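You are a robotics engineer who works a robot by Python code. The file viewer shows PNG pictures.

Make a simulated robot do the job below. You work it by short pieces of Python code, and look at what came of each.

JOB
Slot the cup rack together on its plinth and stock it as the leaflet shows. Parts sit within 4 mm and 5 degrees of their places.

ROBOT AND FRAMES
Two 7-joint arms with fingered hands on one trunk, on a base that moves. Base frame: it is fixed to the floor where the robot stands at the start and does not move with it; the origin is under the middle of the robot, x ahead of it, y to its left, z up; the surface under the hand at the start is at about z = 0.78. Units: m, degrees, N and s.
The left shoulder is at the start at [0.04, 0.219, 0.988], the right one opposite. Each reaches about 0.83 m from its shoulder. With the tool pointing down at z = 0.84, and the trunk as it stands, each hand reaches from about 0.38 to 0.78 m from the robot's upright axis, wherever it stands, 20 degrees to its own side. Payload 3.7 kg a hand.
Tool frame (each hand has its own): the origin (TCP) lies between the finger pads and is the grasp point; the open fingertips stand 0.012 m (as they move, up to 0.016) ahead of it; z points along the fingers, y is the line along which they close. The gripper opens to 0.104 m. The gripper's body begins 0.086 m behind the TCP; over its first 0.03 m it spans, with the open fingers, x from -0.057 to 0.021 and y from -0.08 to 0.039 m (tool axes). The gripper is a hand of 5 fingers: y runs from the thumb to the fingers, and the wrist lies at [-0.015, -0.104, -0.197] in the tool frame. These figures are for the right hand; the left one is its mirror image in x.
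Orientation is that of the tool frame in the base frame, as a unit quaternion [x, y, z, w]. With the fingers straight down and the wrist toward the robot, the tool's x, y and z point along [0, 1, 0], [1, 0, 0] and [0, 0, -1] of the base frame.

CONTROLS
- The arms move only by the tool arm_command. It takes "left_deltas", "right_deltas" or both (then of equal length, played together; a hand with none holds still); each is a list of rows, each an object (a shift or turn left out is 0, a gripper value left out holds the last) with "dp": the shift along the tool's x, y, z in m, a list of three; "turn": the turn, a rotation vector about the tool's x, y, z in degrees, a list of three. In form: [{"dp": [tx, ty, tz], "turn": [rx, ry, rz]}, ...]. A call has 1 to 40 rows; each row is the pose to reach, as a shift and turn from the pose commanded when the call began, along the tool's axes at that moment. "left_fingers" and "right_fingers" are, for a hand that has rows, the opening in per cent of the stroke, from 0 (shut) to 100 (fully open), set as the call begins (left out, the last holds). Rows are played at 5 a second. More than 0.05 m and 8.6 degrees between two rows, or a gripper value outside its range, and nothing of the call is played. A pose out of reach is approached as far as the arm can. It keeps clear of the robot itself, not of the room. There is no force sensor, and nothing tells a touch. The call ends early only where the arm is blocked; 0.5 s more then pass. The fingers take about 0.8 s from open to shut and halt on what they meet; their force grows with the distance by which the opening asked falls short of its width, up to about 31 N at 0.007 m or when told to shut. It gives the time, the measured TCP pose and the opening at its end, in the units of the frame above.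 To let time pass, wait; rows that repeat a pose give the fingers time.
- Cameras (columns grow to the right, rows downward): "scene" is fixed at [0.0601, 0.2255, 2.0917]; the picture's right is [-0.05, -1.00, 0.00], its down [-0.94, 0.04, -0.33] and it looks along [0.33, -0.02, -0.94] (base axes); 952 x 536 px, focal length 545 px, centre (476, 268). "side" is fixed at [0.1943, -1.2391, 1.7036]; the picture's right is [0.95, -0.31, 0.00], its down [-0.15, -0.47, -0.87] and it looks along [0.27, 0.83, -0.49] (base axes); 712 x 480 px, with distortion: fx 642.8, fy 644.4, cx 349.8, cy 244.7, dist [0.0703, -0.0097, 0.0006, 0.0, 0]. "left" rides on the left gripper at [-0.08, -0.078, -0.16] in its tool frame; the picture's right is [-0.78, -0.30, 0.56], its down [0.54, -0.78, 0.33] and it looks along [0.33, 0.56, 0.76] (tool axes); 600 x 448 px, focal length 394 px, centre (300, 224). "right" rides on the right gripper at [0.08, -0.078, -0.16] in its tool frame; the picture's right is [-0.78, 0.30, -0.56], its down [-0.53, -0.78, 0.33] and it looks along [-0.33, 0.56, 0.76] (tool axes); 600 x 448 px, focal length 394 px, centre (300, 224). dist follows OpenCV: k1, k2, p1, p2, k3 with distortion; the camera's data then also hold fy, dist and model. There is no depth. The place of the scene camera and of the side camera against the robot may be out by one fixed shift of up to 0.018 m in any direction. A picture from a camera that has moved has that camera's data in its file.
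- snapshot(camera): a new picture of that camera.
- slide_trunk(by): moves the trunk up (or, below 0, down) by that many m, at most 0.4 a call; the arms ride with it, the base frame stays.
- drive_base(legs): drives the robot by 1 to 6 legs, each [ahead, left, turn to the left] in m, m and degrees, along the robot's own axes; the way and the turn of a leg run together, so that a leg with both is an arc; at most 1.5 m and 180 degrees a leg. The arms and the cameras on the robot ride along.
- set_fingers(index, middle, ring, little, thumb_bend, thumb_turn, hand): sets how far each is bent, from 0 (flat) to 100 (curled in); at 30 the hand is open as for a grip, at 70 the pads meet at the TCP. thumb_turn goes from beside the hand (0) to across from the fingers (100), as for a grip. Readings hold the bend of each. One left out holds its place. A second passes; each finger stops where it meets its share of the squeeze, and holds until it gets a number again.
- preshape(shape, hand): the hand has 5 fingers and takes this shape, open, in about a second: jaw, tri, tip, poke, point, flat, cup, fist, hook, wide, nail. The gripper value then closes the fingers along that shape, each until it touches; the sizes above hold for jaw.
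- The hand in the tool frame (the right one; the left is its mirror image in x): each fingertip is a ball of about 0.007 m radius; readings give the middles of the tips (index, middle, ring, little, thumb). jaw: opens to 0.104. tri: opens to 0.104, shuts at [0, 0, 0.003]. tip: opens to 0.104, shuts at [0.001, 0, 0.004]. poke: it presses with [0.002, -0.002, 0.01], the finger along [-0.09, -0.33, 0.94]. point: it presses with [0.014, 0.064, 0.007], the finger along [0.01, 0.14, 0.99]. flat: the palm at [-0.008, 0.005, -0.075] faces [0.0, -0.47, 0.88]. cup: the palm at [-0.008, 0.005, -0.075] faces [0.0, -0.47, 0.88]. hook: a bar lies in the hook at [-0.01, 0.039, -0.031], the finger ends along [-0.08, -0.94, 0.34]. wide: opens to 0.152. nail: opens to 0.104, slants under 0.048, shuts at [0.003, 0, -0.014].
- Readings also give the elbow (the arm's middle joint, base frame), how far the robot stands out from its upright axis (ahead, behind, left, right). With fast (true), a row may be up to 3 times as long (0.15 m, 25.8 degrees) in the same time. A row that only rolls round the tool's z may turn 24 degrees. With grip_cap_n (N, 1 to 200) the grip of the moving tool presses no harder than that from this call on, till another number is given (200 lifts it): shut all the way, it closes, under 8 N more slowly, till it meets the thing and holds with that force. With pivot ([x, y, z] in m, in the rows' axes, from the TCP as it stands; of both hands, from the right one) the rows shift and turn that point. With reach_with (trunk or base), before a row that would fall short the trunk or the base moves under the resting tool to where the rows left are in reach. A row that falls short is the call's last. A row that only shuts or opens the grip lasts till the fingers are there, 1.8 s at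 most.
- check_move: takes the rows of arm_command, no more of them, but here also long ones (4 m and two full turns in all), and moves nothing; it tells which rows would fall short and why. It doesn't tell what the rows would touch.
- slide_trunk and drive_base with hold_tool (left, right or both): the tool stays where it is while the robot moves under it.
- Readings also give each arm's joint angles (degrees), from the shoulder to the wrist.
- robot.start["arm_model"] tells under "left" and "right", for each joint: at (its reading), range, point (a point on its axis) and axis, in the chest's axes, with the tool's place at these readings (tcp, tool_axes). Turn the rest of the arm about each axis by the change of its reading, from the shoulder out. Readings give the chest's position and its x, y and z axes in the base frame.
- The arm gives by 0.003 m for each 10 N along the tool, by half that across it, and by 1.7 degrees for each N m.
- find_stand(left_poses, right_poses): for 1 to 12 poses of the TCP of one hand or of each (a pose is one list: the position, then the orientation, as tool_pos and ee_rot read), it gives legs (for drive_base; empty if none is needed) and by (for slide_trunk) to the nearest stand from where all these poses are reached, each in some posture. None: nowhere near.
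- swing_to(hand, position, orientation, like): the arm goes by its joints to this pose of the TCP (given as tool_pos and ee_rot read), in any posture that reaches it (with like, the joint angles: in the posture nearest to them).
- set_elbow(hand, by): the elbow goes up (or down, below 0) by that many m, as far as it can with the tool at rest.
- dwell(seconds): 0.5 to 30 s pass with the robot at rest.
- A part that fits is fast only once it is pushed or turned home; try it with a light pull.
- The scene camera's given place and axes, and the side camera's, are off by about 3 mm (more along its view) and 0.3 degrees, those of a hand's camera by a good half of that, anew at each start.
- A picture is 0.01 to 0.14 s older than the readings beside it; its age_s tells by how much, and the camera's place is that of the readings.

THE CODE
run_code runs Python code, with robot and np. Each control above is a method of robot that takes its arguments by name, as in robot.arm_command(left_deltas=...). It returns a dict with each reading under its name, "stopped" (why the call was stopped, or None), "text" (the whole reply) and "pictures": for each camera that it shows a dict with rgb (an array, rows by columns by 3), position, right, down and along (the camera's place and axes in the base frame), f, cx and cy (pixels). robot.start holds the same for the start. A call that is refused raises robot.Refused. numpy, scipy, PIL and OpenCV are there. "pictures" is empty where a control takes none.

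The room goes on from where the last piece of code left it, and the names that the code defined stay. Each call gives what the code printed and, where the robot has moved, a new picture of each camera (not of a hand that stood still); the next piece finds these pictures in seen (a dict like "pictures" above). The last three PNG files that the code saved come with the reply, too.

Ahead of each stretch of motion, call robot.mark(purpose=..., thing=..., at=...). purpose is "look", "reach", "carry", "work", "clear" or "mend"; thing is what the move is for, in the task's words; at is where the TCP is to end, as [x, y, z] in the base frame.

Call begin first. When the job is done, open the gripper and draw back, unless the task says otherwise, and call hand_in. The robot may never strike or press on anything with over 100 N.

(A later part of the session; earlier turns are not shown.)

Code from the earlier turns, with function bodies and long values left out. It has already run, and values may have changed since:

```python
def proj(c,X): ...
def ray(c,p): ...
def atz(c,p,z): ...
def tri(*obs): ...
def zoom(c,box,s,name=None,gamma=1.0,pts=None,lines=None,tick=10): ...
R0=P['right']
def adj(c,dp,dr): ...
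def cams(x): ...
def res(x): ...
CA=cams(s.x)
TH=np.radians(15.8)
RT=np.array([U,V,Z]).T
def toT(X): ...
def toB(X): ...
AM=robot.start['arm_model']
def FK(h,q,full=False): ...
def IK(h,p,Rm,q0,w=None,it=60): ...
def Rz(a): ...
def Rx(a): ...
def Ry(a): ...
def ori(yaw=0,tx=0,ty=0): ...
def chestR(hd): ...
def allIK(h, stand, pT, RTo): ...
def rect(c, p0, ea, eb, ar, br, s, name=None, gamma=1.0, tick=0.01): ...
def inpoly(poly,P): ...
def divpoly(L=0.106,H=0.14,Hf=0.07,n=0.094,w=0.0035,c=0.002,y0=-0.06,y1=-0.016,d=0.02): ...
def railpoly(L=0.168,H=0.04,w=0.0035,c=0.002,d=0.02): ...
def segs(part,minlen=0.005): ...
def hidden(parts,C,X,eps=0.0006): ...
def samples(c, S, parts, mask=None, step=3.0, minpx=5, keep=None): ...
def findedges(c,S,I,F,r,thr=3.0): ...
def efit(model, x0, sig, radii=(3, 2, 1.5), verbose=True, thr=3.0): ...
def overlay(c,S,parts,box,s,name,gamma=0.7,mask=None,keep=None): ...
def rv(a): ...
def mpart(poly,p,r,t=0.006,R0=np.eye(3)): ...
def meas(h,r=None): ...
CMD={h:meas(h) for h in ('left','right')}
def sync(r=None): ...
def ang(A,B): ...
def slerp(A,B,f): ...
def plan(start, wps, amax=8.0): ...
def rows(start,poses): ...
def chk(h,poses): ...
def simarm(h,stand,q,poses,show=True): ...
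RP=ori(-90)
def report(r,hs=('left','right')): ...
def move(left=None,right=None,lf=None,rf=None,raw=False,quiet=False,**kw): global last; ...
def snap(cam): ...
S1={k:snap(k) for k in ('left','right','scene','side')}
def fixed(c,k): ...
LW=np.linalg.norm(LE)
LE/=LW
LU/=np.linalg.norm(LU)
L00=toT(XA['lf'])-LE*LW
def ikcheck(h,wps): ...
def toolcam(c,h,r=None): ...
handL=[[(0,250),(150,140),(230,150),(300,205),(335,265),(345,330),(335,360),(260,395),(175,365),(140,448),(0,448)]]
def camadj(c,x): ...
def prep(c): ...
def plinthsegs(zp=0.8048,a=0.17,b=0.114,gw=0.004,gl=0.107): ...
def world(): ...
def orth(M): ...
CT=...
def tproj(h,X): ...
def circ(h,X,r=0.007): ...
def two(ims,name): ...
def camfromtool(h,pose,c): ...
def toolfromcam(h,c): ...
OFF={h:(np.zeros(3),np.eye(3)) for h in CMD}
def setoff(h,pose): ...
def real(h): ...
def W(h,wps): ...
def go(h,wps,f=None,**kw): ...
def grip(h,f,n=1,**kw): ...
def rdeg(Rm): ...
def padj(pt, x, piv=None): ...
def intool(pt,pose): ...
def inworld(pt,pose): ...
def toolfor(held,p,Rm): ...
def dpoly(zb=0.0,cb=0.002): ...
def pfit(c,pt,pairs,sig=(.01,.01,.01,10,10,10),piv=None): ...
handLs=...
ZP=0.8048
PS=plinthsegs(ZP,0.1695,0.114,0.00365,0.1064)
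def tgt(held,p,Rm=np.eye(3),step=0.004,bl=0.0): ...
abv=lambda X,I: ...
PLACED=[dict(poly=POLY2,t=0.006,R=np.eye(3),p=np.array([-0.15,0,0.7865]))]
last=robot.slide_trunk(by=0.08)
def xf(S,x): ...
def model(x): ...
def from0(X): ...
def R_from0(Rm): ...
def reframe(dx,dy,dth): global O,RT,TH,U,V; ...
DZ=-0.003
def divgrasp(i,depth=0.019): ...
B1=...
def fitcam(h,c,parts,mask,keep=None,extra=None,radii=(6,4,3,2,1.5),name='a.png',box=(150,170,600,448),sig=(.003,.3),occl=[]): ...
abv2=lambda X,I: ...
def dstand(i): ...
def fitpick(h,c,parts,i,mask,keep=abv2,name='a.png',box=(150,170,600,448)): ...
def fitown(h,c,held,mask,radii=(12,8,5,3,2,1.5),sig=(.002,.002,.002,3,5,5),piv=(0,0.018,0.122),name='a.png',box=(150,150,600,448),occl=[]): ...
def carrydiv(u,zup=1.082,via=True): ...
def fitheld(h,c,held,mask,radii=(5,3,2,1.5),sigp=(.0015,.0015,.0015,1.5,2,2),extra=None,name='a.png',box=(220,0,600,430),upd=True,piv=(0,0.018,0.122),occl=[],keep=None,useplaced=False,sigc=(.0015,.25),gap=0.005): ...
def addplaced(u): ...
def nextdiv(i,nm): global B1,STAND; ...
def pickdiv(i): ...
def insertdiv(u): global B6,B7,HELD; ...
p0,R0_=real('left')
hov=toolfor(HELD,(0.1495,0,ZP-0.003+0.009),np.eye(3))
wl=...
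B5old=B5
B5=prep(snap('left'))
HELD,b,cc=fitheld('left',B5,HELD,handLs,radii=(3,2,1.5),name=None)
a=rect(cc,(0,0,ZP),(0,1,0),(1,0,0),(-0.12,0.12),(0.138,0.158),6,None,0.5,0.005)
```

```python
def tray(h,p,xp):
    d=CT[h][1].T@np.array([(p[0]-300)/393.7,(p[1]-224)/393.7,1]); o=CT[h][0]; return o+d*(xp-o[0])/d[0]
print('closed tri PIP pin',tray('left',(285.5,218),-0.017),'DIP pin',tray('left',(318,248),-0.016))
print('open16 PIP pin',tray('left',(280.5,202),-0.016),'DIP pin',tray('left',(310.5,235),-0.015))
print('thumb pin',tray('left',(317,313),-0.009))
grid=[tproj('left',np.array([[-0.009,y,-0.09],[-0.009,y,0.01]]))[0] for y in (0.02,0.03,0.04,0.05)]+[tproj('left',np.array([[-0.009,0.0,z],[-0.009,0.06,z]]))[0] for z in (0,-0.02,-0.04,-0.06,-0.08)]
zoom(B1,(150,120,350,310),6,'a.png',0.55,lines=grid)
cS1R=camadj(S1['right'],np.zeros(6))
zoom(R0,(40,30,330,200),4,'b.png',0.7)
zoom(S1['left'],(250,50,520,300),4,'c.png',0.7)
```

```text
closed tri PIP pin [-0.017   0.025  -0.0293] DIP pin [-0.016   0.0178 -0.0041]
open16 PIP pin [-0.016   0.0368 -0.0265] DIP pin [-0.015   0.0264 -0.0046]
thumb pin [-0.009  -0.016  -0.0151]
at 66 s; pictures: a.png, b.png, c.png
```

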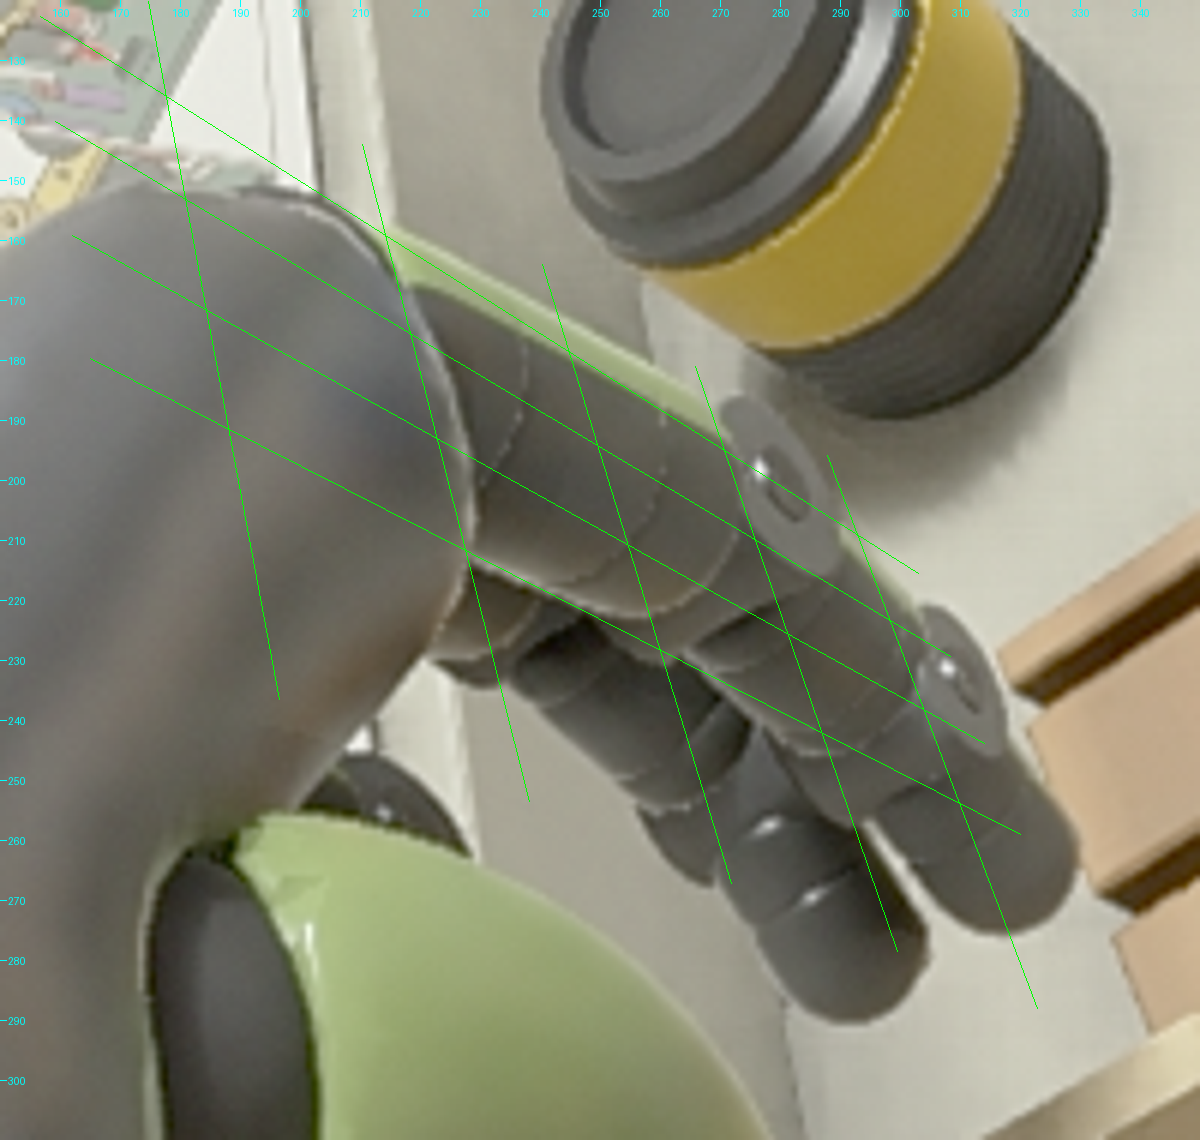

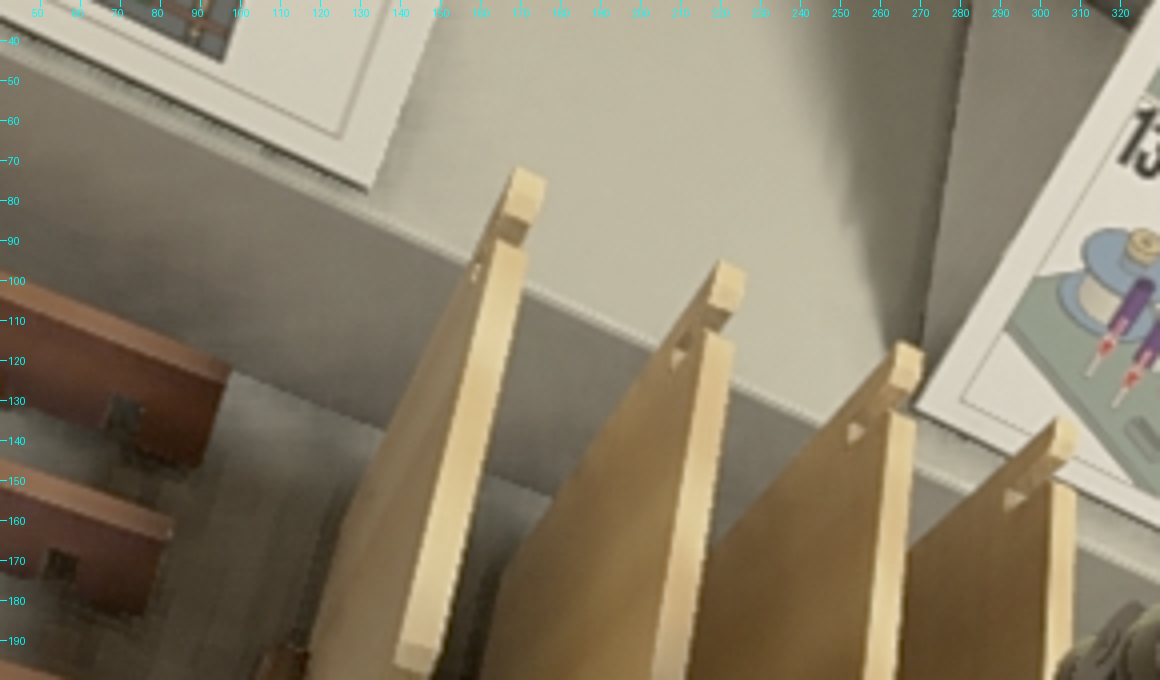

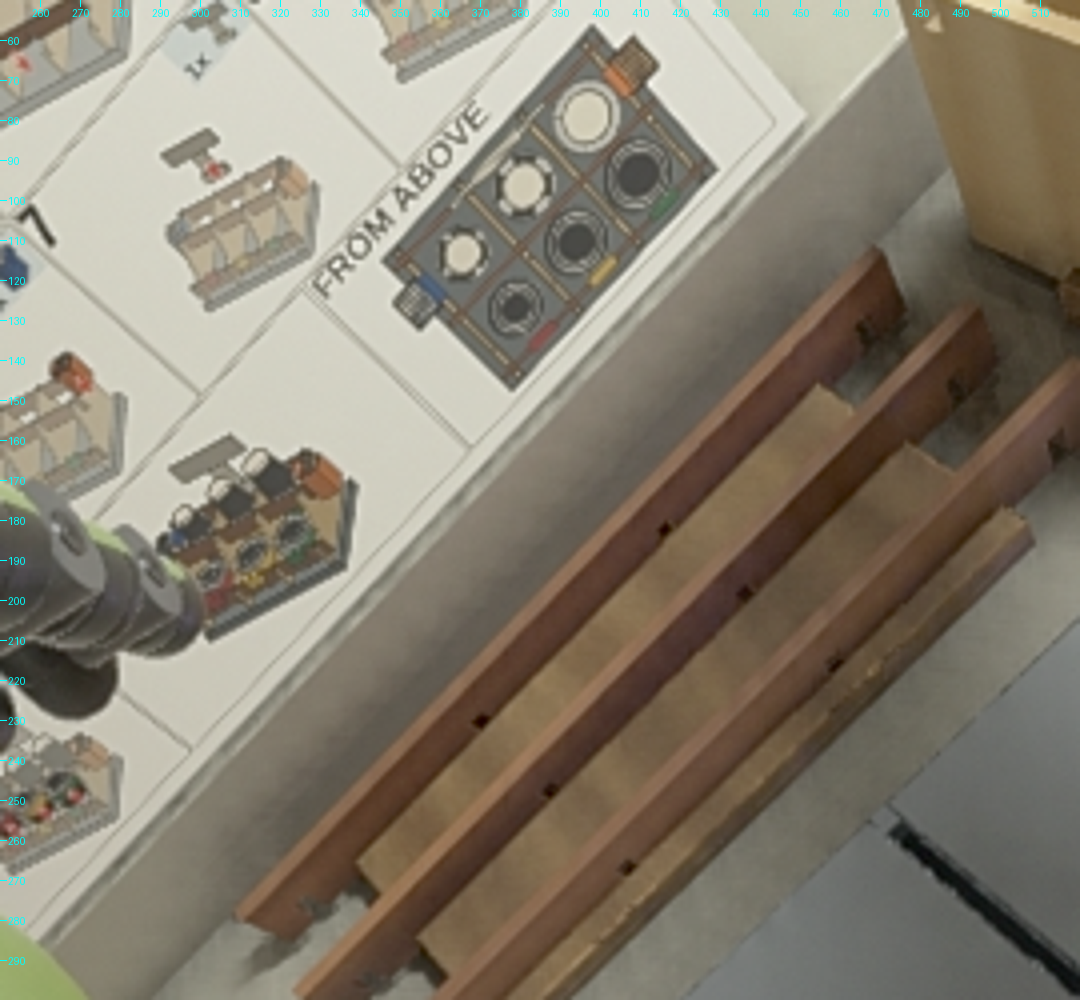

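```python
def atv(c,p,v):
    o,d=ray(c,p); o=toT(o); d=d@RT; return o+d*(v-o[1])/d[1]
for p in [(100,123.3),(135,138),(177,154.3)]: print(toT(atz(CA['R'],p,0.7812)))
for p in [(40,44),(150,93),(250,137.3)]: print(atv(CA['R'],p,0.277))
for p in [(444,42),(463,22)]: print(toT(atz(CA['L'],p,0.7812)))
print('robot',toT([0,0,0]),np.degrees(TH))
def best(h,stand,p,Rm,fam=None):
    ss=allIK(h,stand,p,Rm)
    ss=[s for s in ss if s[1][1]<100 and (fam is None or np.sign(s[1][5])==fam)]
    return ss[0] if ss else None
for stand in [(0.26,-0.47,0,0.23),(0.24,-0.44,0,0.15),(0.25,-0.47,0,0.1)]:
    print(stand)
    for n,h,p,Rm in [('rail1','left',(0.025,0.163,0.816),ori(0)),('rail3','left',(0.038,0.247,0.816),ori(0,-15)),('front','left',(-0.013,-0.094,0.853),ori(0)),('frontup','left',(-0.013,-0.094,0.99),ori(0)),('back','left',(0,0.094,0.922),ori(0))]:
        s_=best(h,stand,p,Rm,-1); print('  ',n,None if s_ is None else (round(s_[0]),np.round(s_[1]),np.round(s_[2],2)))
print(ori(0,-15))
```

```text
[0.2079 0.2773 0.7812]
[0.2431 0.2759 0.7812]
[0.289  0.2757 0.7812]
[0.1505 0.277  0.8581]
[0.2383 0.277  0.8582]
[0.3408 0.277  0.8586]
[0.2294 0.2776 0.7812]
[0.2606 0.2761 0.7812]
robot [ 0.2564 -0.3492  0.    ] 16.55
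(0.26, -0.47, 0, 0.23)
   rail1 (51, array([ 46.,  28., -47.,  67.,  32., -56.,  29.]), array([-0.1 , -0.21,  1.03]))
   rail3 (42, array([ 51.,  19., -49.,  46.,  22., -33.,  32.]), array([-0.05, -0.18,  1.04]))
   front (14, array([ -4.,  -7.,  20., 130.,   8., -90., -19.]), array([ 0.07, -0.43,  0.9 ]))
   frontup (3, array([  11.,   44.,   -0.,  141.,   40., -103.,   33.]), array([-0.18, -0.37,  1.  ]))
   back (47, array([ 83.,  53., -99.,  97.,  52., -53.,  59.]), array([-0.2 , -0.23,  1.19]))
(0.24, -0.44, 0, 0.15)
   rail1 (50, array([ 58.,  39., -63.,  86.,  40., -65.,  45.]), array([-0.16, -0.18,  1.01]))
   rail3 (49, array([ 77.,  34., -98.,  71.,  33., -39.,  71.]), array([-0.14, -0.13,  1.07]))
   front None
   frontup None
   back (36, array([ 64.,  53., -60., 108.,  50., -78.,  49.]), array([-0.22, -0.21,  1.06]))
(0.25, -0.47, 0, 0.1)
   rail1 (57, array([ 79.,  41., -86.,  80.,  56., -58.,  48.]), array([-0.16, -0.18,  1.04]))
   rail3 (49, array([ 83.,  32., -98.,  65.,  45., -38.,  60.]), array([-0.12, -0.15,  1.05]))
   front (3, array([  12.,   27.,    4.,  141.,   29., -112.,   20.]), array([-0.11, -0.35,  0.82]))
   frontup (6, array([  56.,   64.,  -25.,  138.,   71., -105.,   55.]), array([-0.25, -0.3 ,  1.02]))
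   back (44, array([ 89.,  54., -82., 100.,  63., -71.,  49.]), array([-0.21, -0.23,  1.09]))
[[-1.      0.      0.    ]
 [ 0.      0.9659  0.2588]
 [ 0.      0.2588 -0.9659]]
at 66 s; pictures: none, as the robot has not moved
```

```python
def swivel(h,stand,pT,RTo,fam=-1):
    # analytic-ish: sweep the null space from one seed
    su,sv,hd,dz=stand; Rc=chestR(hd); pc=np.array([su,sv,0.987+dz]); p=Rc.T@(np.array(pT)-pc); Rm=Rc.T@RTo
    rg=np.array(AM[h]['range']); s=1 if h=='left' else 1
    out=[]
    for q0 in ([60,40,-65,90,60*(-fam),60*fam,0],[60,40,-65,90,60*(-fam),60*fam,90],[60,40,-65,90,60*(-fam),60*fam,-90],[40,100,-60,110,110*(-fam),70*fam,0]):
        q,e=IK(h,p,Rm,q0,it=40)
        if e<5e-4 and np.sign(q[5])==fam: break
    else: return out
    for sg in (1,-1):
        qq=q.copy(); prev=None
        for k in range(22):
            pp,RR,pts,ax=FK(h,qq,True); out.append((np.minimum(qq-rg[:,0],rg[:,1]-qq).min(),qq.copy(),Rc@pts[3]+pc))
            nv=np.linalg.svd(np.vstack([np.cross(ax,pp-pts).T,ax.T]))[2][-1]
            if prev is None: nv=nv*sg
            elif nv@prev<0: nv=-nv
            prev=nv; qq,e=IK(h,p,Rm,qq+nv*9,it=5)
            if e>5e-4: break
    return out
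def score(h,stand,p,Rm,fam=-1):
    o=[s for s in swivel(h,stand,p,Rm,fam) if s[2][0]>-0.33 and (s[2][2]>1.0 or s[2][1]<-0.22)]
    return max(o,key=lambda s:s[0]) if o else None
keys=[('rail1',(0.025,0.163,0.816),ori(0)),('rail3',(0.038,0.225,0.816),ori(0)),('front',(-0.013,-0.094,0.853),ori(0)),('frontup',(-0.013,-0.05,0.98),ori(0)),('tagG',(0.1,-0.094,0.87),ori(0))]
import time; t0=time.time()
for stand in [(0.25,-0.48,0,0.23),(0.25,-0.50,0,0.18),(0.3,-0.48,0,0.2),(0.33,-0.48,0,0.18),(0.2,-0.49,0,0.2)]:
    print(stand,[(n,None if s_ is None else round(s_[0])) for n,p,Rm in keys for s_ in [score('left',stand,p,Rm)]])
print(time.time()-t0)
```

```text
(0.25, -0.48, 0, 0.23) [('rail1', 56), ('rail3', 31), ('front', 15), ('frontup', 14), ('tagG', 13)]
(0.25, -0.5, 0, 0.18) [('rail1', 55), ('rail3', 27), ('front', 14), ('frontup', 18), ('tagG', 12)]
(0.3, -0.48, 0, 0.2) [('rail1', 62), ('rail3', 36), ('front', 15), ('frontup', 16), ('tagG', 9)]
(0.33, -0.48, 0, 0.18) [('rail1', 65), ('rail3', 37), ('front', 16), ('frontup', 19), ('tagG', 7)]
(0.2, -0.49, 0, 0.2) [('rail1', 51), ('rail3', 30), ('front', 12), ('frontup', 14), ('tagG', 14)]
1.112137794494629
at 66 s; pictures: none, as the robot has not moved
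```

```python
addplaced(0.15)
robot.mark(purpose='clear',thing='fourth divider',at=list(toB(real('left')[0]+[0,0,0.07])))
grip('left',15,quiet=True)
OFF['left']=(np.array([0.0003,-0.0008,0.0038]),rv([0.15,0.1,0.1]))
RPOLY=railpoly(0.1675,0.039,0.0034,0.002,0.02)
RAILS=[dict(poly=RPOLY,t=0.006,p=from0((0.029,0.1649+0.0418*i,0.7853)),R=R_from0(Rz(90.2))) for i in range(3)]
print([(r_['p'],rdeg(r_['R'])) for r_ in RAILS])
def railgrasp(i,du=0.0,depth=0.008):
    d=RAILS[i]; return d['p']+d['R']@np.array([0,-du,0.039-depth]),d['R']@Rz(-90)@ori(0)
g,Rg=railgrasp(0,-0.012); print(g)
robot.mark(purpose='reach',thing='front rail',at=list(toB(g)))
p0,R0_=real('left')
wl=[(p0+[0,0,0.075],R0_,0.03,0.025),((g[0],g[1],0.985),Rg,0.04)]
if ikcheck('left',W('left',wl)): go('left',wl)
def standnow(r=None):
    x,y,hd=(r or last)['robot x, y, heading']; return toT([x,y,0])[:2],hd-np.degrees(TH)
def leg(su,sv,hd):
    x,y,h0=last['robot x, y, heading']; d=toB((su,sv,0))-[x,y,0]; d=(Rz(h0).T@d)[:2]; th=np.radians(hd+np.degrees(TH)-h0)
    Vm=np.eye(2) if abs(th)<1e-4 else np.array([[np.sin(th),-(1-np.cos(th))],[1-np.cos(th),np.sin(th)]])/th
    a=np.linalg.solve(Vm,d); return [float(a[0]),float(a[1]),float(np.degrees(th))]
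print(standnow(),leg(0.25,-0.48,0))
C1=prep(snap('left'))
```

```text
[(array([0.0381, 0.1632, 0.7853]), array([ 0.  ,  0.  , 89.45])), (array([0.0387, 0.205 , 0.7853]), array([ 0.  ,  0.  , 89.45])), (array([0.0392, 0.2468, 0.7853]), array([ 0.  ,  0.  , 89.45]))]
[0.0261 0.1633 0.8163]
left 15 every row is in reach
rows 15
t 71.2 stopped None
left p [0.0273 0.1642 0.9825] err mm [1.4 0.1 1.3] deg [-0.13 -0.1   0.11] w 0.0189 bend [64.0, 64.0, 95.0, 96.0, 62.0, 100.0] q [ 46.  83. -53. 126.  49. -69.  65.] elb [-0.23 -0.11  1.2 ]
(array([ 0.2594, -0.3498]), np.float64(-16.650000000000002)) [-0.1306221486167264, -0.009620763702762325, 16.650000000000002]
at 71 s; pictures: scene, left, side
```

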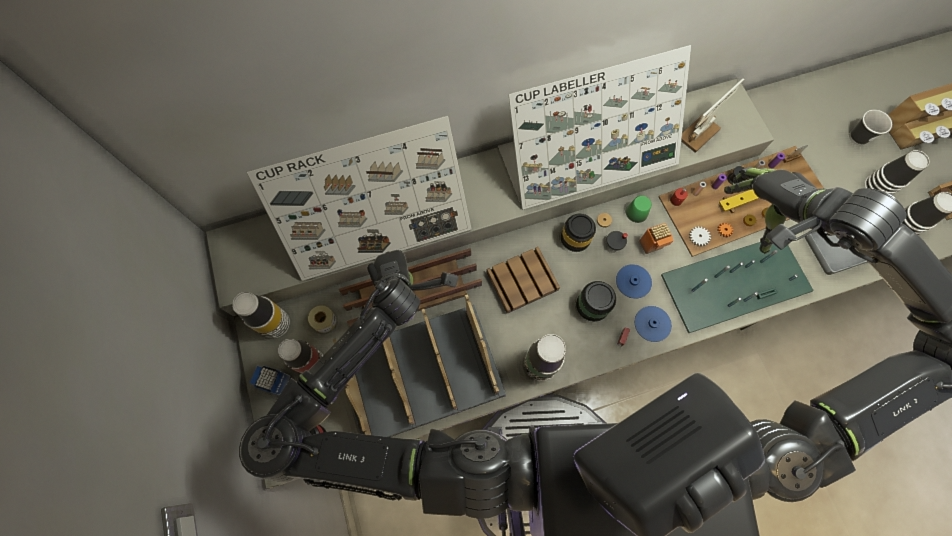

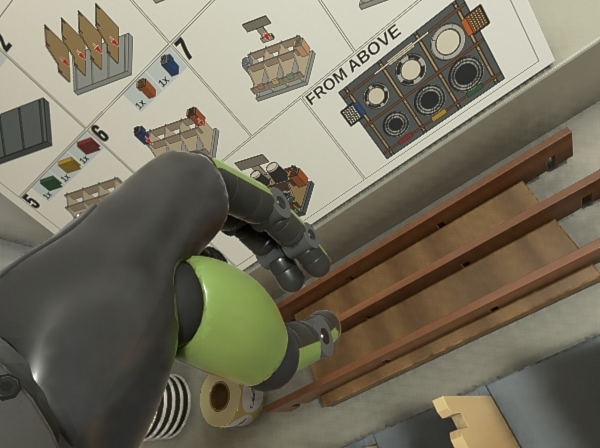

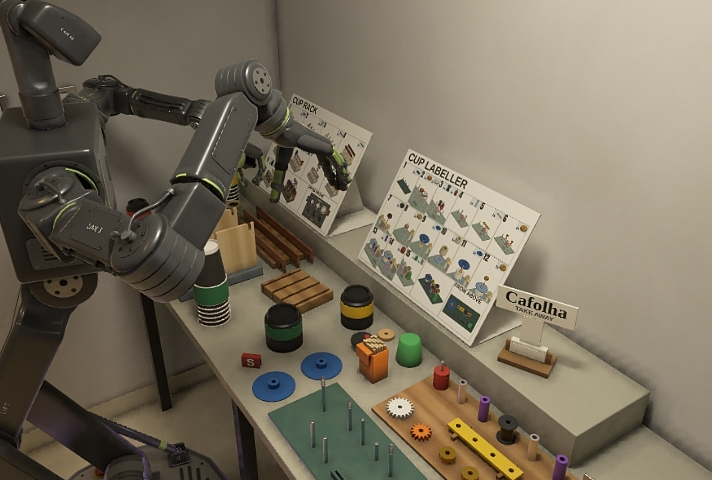

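```python
cC1=camfromtool('left',real('left'),C1)
rect(cC1,from0(L00)+[0,0,DZ],R_from0(np.eye(3))@LE,R_from0(np.eye(3))@LU,(0.15,LW),(0,0.18),5,'b.png',0.8)
pre={h:meas(h) for h in CMD}; st0=last['robot x, y, heading']
last=robot.drive_base(legs=[leg(0.25,-0.48,0)],hold_tool='left')
print(last['text']); print(standnow())
CMD['right']=meas('right'); report(last)
C2=prep(snap('left'))
```

```text
t: 74.8
left_tool_pos: [0.4269, 0.3655, 0.9826]
left_ee_rot: [0.601, 0.799, 0.001, 0.0]
left_gripper_width: 0.0189
left_shape: tri
left_bend: [64.0, 64.0, 95.0, 96.0, 62.0, 100.0]
left_fingertips: [[-0.0084, 0.0155, 0.0048], [0.0094, 0.0142, 0.0027], [0.025, -0.0076, -0.0549], [0.0368, -0.0089, -0.0621], [0.0003, -0.0163, 0.0021]]
left_joint angles: [67.9, 35.8, -60.5, 78.7, 47.2, -71.0, 37.0]
left_elbow: [0.0431, 0.4269, 1.132]
right_tool_pos: [0.3594, -0.1521, 1.2332]
right_ee_rot: [0.482, 0.876, -0.001, 0.0]
right_gripper_width: 0.1035
right_shape: jaw
right_bend: [30.0, 30.0, 30.0, 30.0, 30.0, 97.0]
right_fingertips: [[0.0064, 0.0575, 0.0031], [-0.0106, 0.0598, 0.0038], [-0.0279, 0.0584, -0.0005], [-0.0426, 0.0573, -0.0187], [0.0001, -0.0593, 0.0024]]
right_joint angles: [109.4, 65.2, -69.9, 113.9, -88.1, 90.4, -145.2]
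right_elbow: [0.1869, -0.4573, 1.2786]
trunk travel left (down, up): [-0.459, 0.012]
robot x, y, heading: [-0.1284, -0.0265, 16.4]
stands out: [0.698, 0.298, 0.468, 0.572]
chest position: [-0.1245, -0.0281, 1.2218]
chest axes: [[0.9579, 0.287, -0.0026], [-0.287, 0.9579, 0.0005], [0.0026, 0.0003, 1.0]]
(array([ 0.2453, -0.4798]), np.float64(-0.15000000000000213))
t 74.8 stopped None
left p [0.0277 0.1642 0.9826] err mm [1.8 0.  1.4] deg [0.24 0.17 0.2 ] w 0.0189 bend [64.0, 64.0, 95.0, 96.0, 62.0, 100.0] q [ 68.  36. -60.  79.  47. -71.  37.] elb [-0.14 -0.19  1.13]
right p [ 0.5046 -0.048   1.2332] err mm [0. 0. 0.] deg [0. 0. 0.] w 0.1035 bend [30.0, 30.0, 30.0, 30.0, 30.0, 97.0] q [ 109.   65.  -70.  114.  -88.   90. -145.] elb [ 0.75 -0.3   1.28]
at 75 s; pictures: scene, right, side, b.png
```

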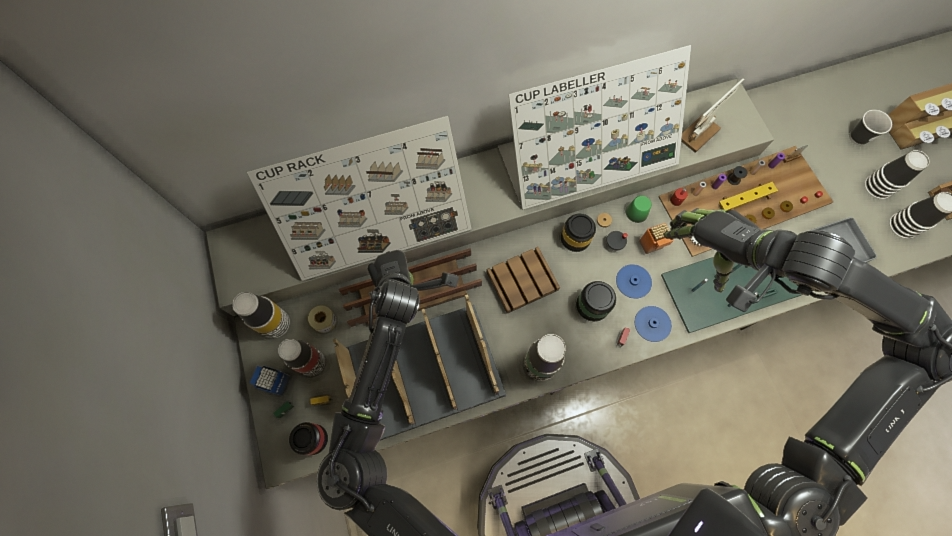

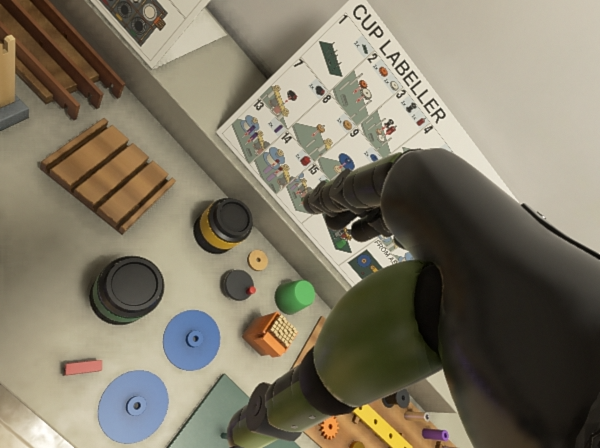

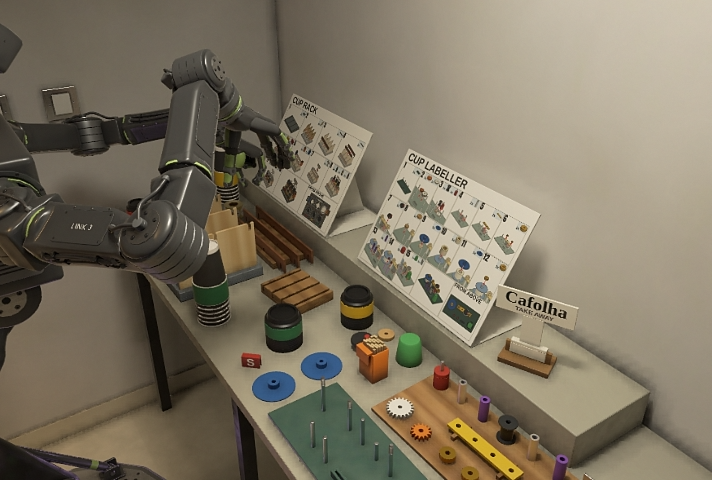

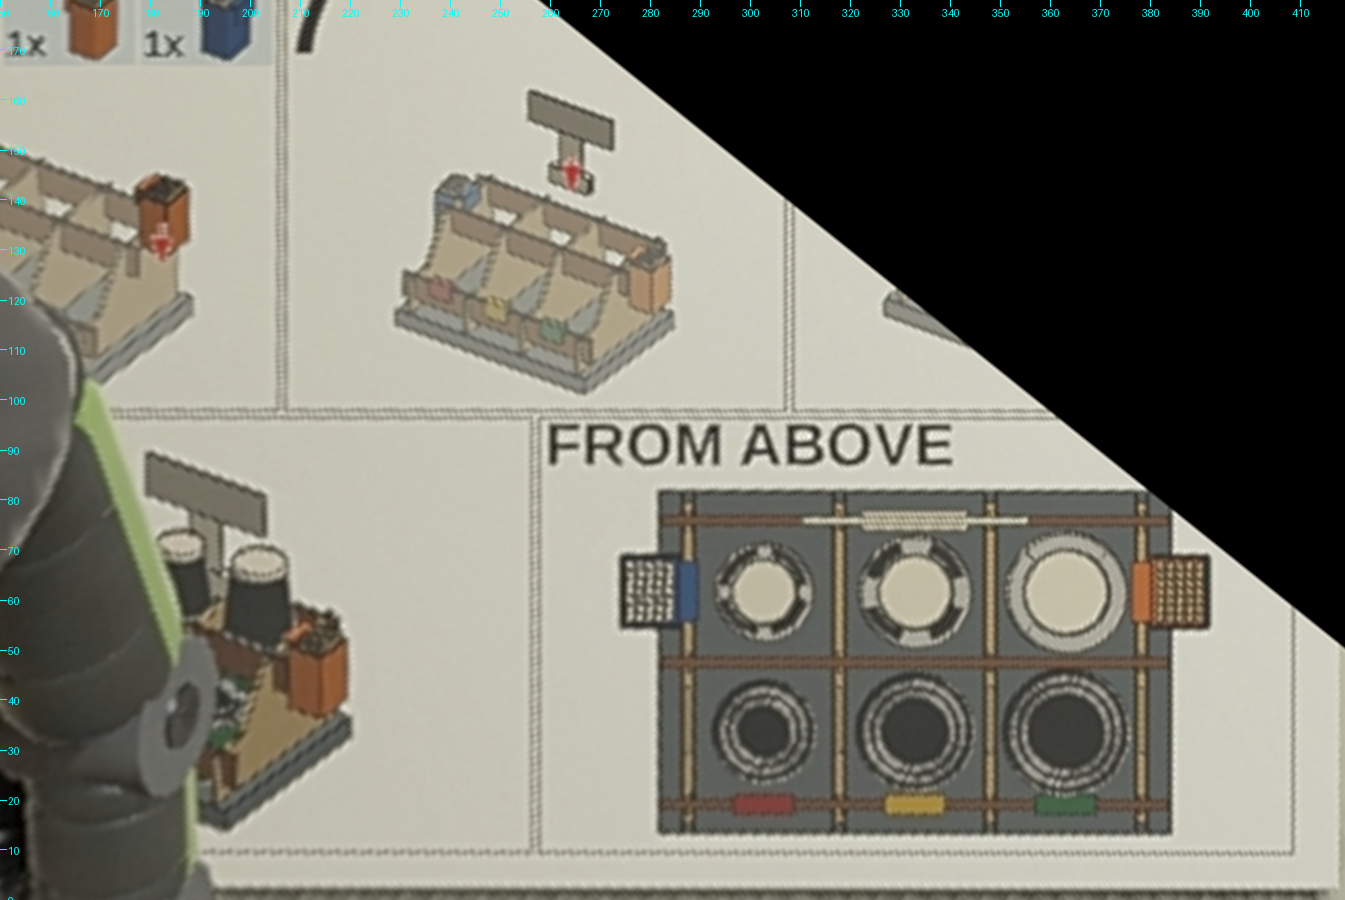

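```python
def model(x):
    c=camadj(camfromtool('left',real('left'),C2),x); rp=railpoly(x[10],x[11],0.0034,0.002,0.02)
    rl=[dict(r_,poly=rp,p=(r_['p']-RAILS[1]['p'])@Rz(x[9]).T+RAILS[1]['p']+x[6:9]+[0,0,0.039-x[11]],R=Rz(x[9])@r_['R']) for r_ in RAILS]
    S=np.concatenate([segs(p) for p in rl+PLACED]+[PS])
    kp=lambda X,I:((X[:,1]<0.12)&(X[:,2]>ZP-0.0003))|(X[:,2]>0.799)|(X[:,0]>0.175)|(X[:,0]<-0.098)
    return [(c,S,rl+PLACED,handL,kp)]
x,sdv=efit(model,np.r_[np.zeros(10),0.1675,0.039],[.002]*3+[.3]*3+[.003,.003,.003,.5,.0005,.001],radii=(6,4,3,2,1.5)); print(x,sdv)
m=model(x)[0]; overlay(*m[:3],(240,100,600,448),4,'a.png',keep=m[4])
```

```text
n,med [(860, 0.15)]
[ 0.0021 -0.0004  0.0006  0.1434 -0.2533 -0.0958  0.0012 -0.0006  0.0052 -0.2903  0.1672  0.0389] [0.0006 0.0003 0.0012 0.0504 0.0722 0.0646 0.0003 0.0001 0.0012 0.0685 0.0002 0.0003]
at 75 s; pictures: a.png
```

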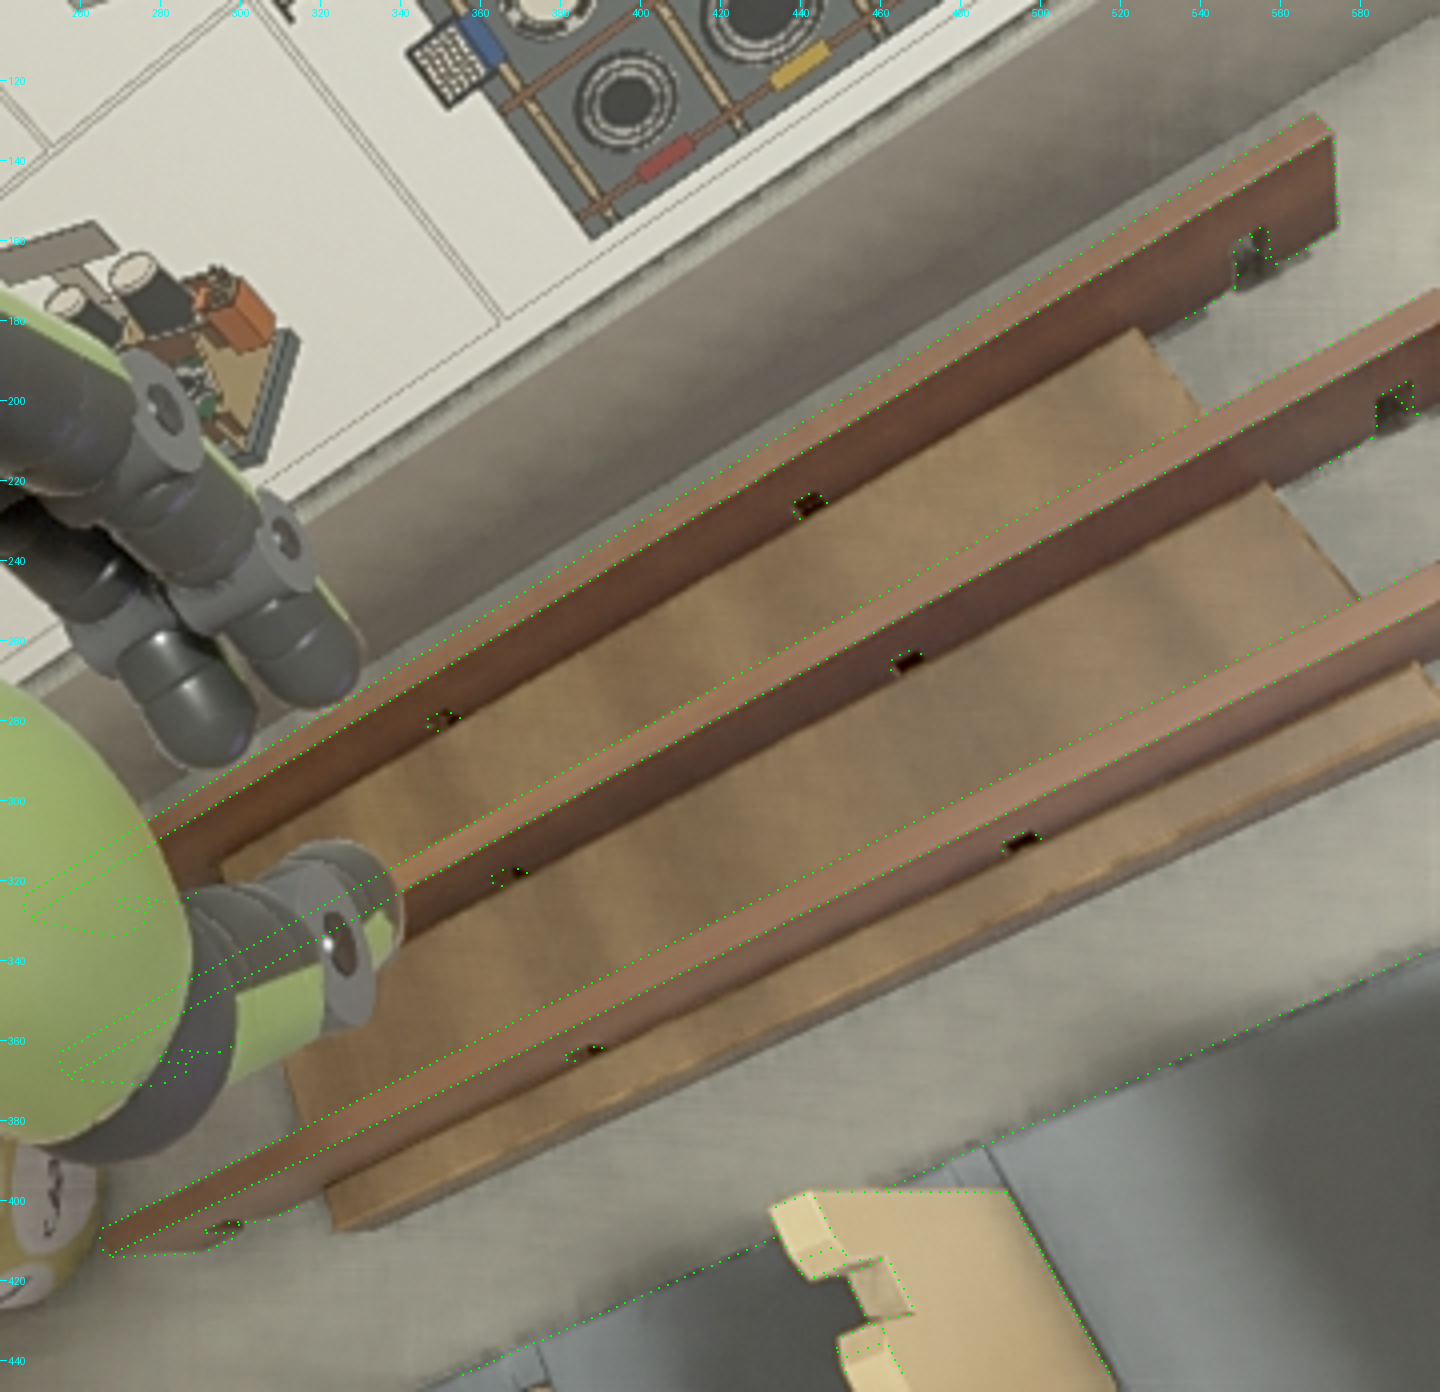

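```python
setoff('left',toolfromcam('left',m[0])); RAILS=[dict(r_,p=r_['p']-[0,0,0.001]) for r_ in m[2][:3]]; RPOLY=RAILS[0]['poly']
g,Rg=railgrasp(0,-0.013); print(g,rdeg(Rg@ori(0).T))
go('left',[(g+[0,0,0.04],Rg,0.03)])
C3=prep(snap('left'))
kprail=lambda X,I:(X[:,2]>0.801)|(X[:,0]>0.175)|(X[:,0]<-0.098)
def refit_rails(c,idx,mask=handL,name='a.png'):
    global RAILS
    keepoff=OFF['left']; tpn=real('left')
    fitcam('left',c,[RAILS[i] for i in idx],mask,kprail,sig=(.003,.4),name=name,box=(200,60,600,448))
    tpf=real('left'); OFF['left']=keepoff
    RAILS=[inworld(intool(s_,tpf),tpn) for s_ in RAILS]; print([(RAILS[i]['p'],rdeg(RAILS[i]['R']@Rz(-90))) for i in idx])
refit_rails(C3,[0,1,2])
```

```text
off left [ 3.2 -0.6  4.2] [ 0.29 -0.15  0.  ]
[0.0261 0.1628 0.8206] [ 0.    0.   -0.84]
rows 6
t 76.5 stopped None
left p [0.0238 0.1632 0.8587] err mm [ 0.9 -0.2  2.3] deg [ 0.39 -0.08  0.39] w 0.0189 bend [64.0, 64.0, 95.0, 96.0, 62.0, 100.0] q [ 57.  32. -62.  70.  40. -56.  38.] elb [-0.13 -0.2   1.08]
n,med [(734, 0.13)]
[1.2 1.5 0.4] [-0.21 -0.06  0.22] sd [0.4 0.2 0.3]
off left [4.3 0.  4.2] [ 0.08 -0.21  0.22]
[(array([0.038 , 0.1622, 0.7896]), array([ 0.21,  0.06, -1.06])), (array([0.0389, 0.204 , 0.7897]), array([ 0.21,  0.06, -1.06])), (array([0.0398, 0.2458, 0.7899]), array([ 0.21,  0.06, -1.06]))]
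at 76 s; pictures: scene, left, side, a.png
```

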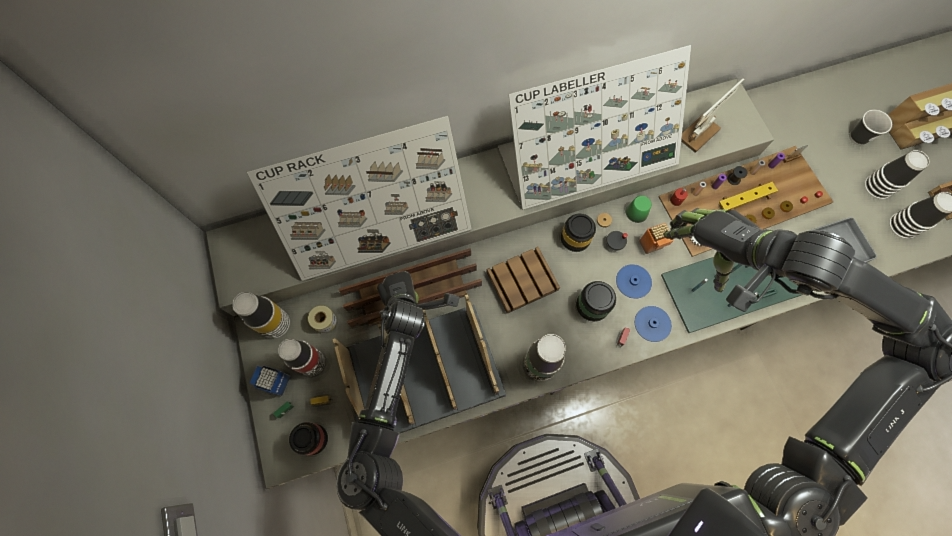

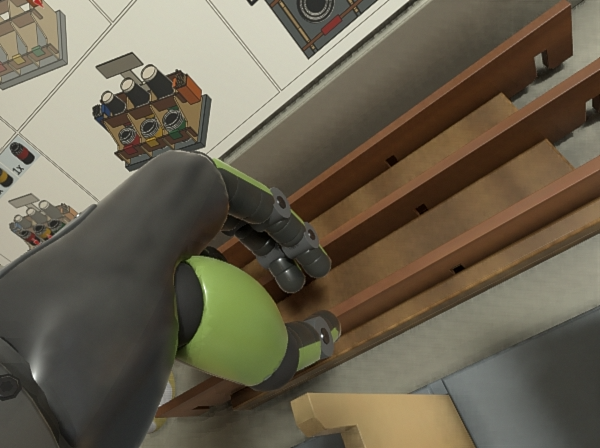

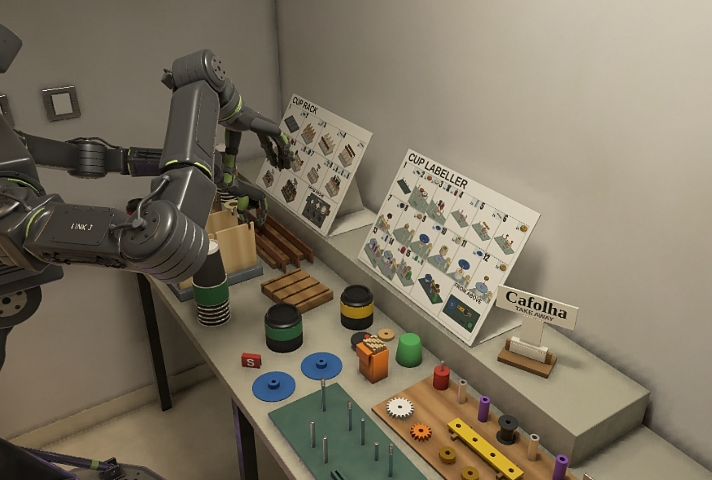

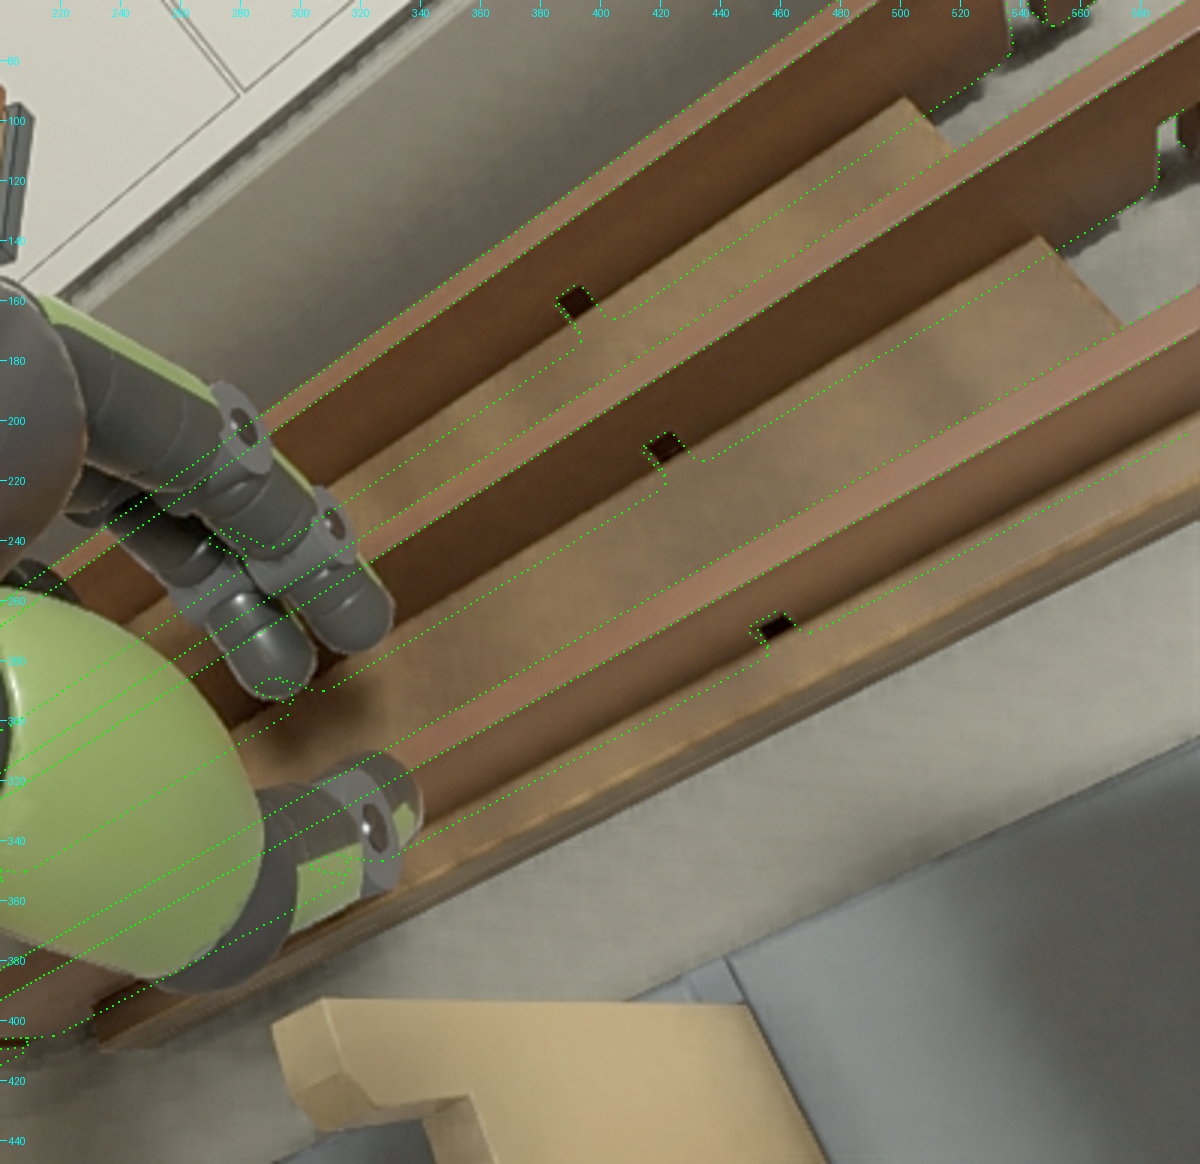

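```python
g,Rg=railgrasp(0,-0.017)
go('left',[(g+[0,-0.0015,0.025],Rg,0.02,0.005),(g+[0,-0.0015,0],Rg,0.015)],quiet=True)
move(left=[W('left',[(g,Rg)])[0][:2]],lf=0,raw=True)
C4=prep(snap('left'))
handLr=[[(0,250),(150,140),(230,150),(300,205),(330,255),(330,285),(342,310),(338,335),(300,360),(265,382),(175,365),(140,448),(0,448)]]
HELD=fitpick('left',C4,RAILS,0,handLr,kprail,box=(200,20,600,448)); print(HELD['p'],rdeg(ori(0)@HELD['R']@Rz(-90)))
```

```text
rows 1
t 78.3 stopped None
left p [0.0192 0.1634 0.8181] err mm [1.4 0.3 1.7] deg [ 0.41  0.31 -0.05] w 0.007 bend [69.0, 69.0, 95.0, 96.0, 66.0, 100.0] q [ 55.  31. -64.  65.  39. -50.  37.] elb [-0.12 -0.21  1.06]
n,med [(619, 0.13)]
[-0.6  0.6  0.2] [-0.21  0.34 -0.29] [ 0.2  0.2 -0.3] [-0.23 -0.06 -0.05]
[-0.0185  0.0001  0.0316] [-0.01 -0.4   0.24]
at 78 s; pictures: scene, left, side, a.png
```

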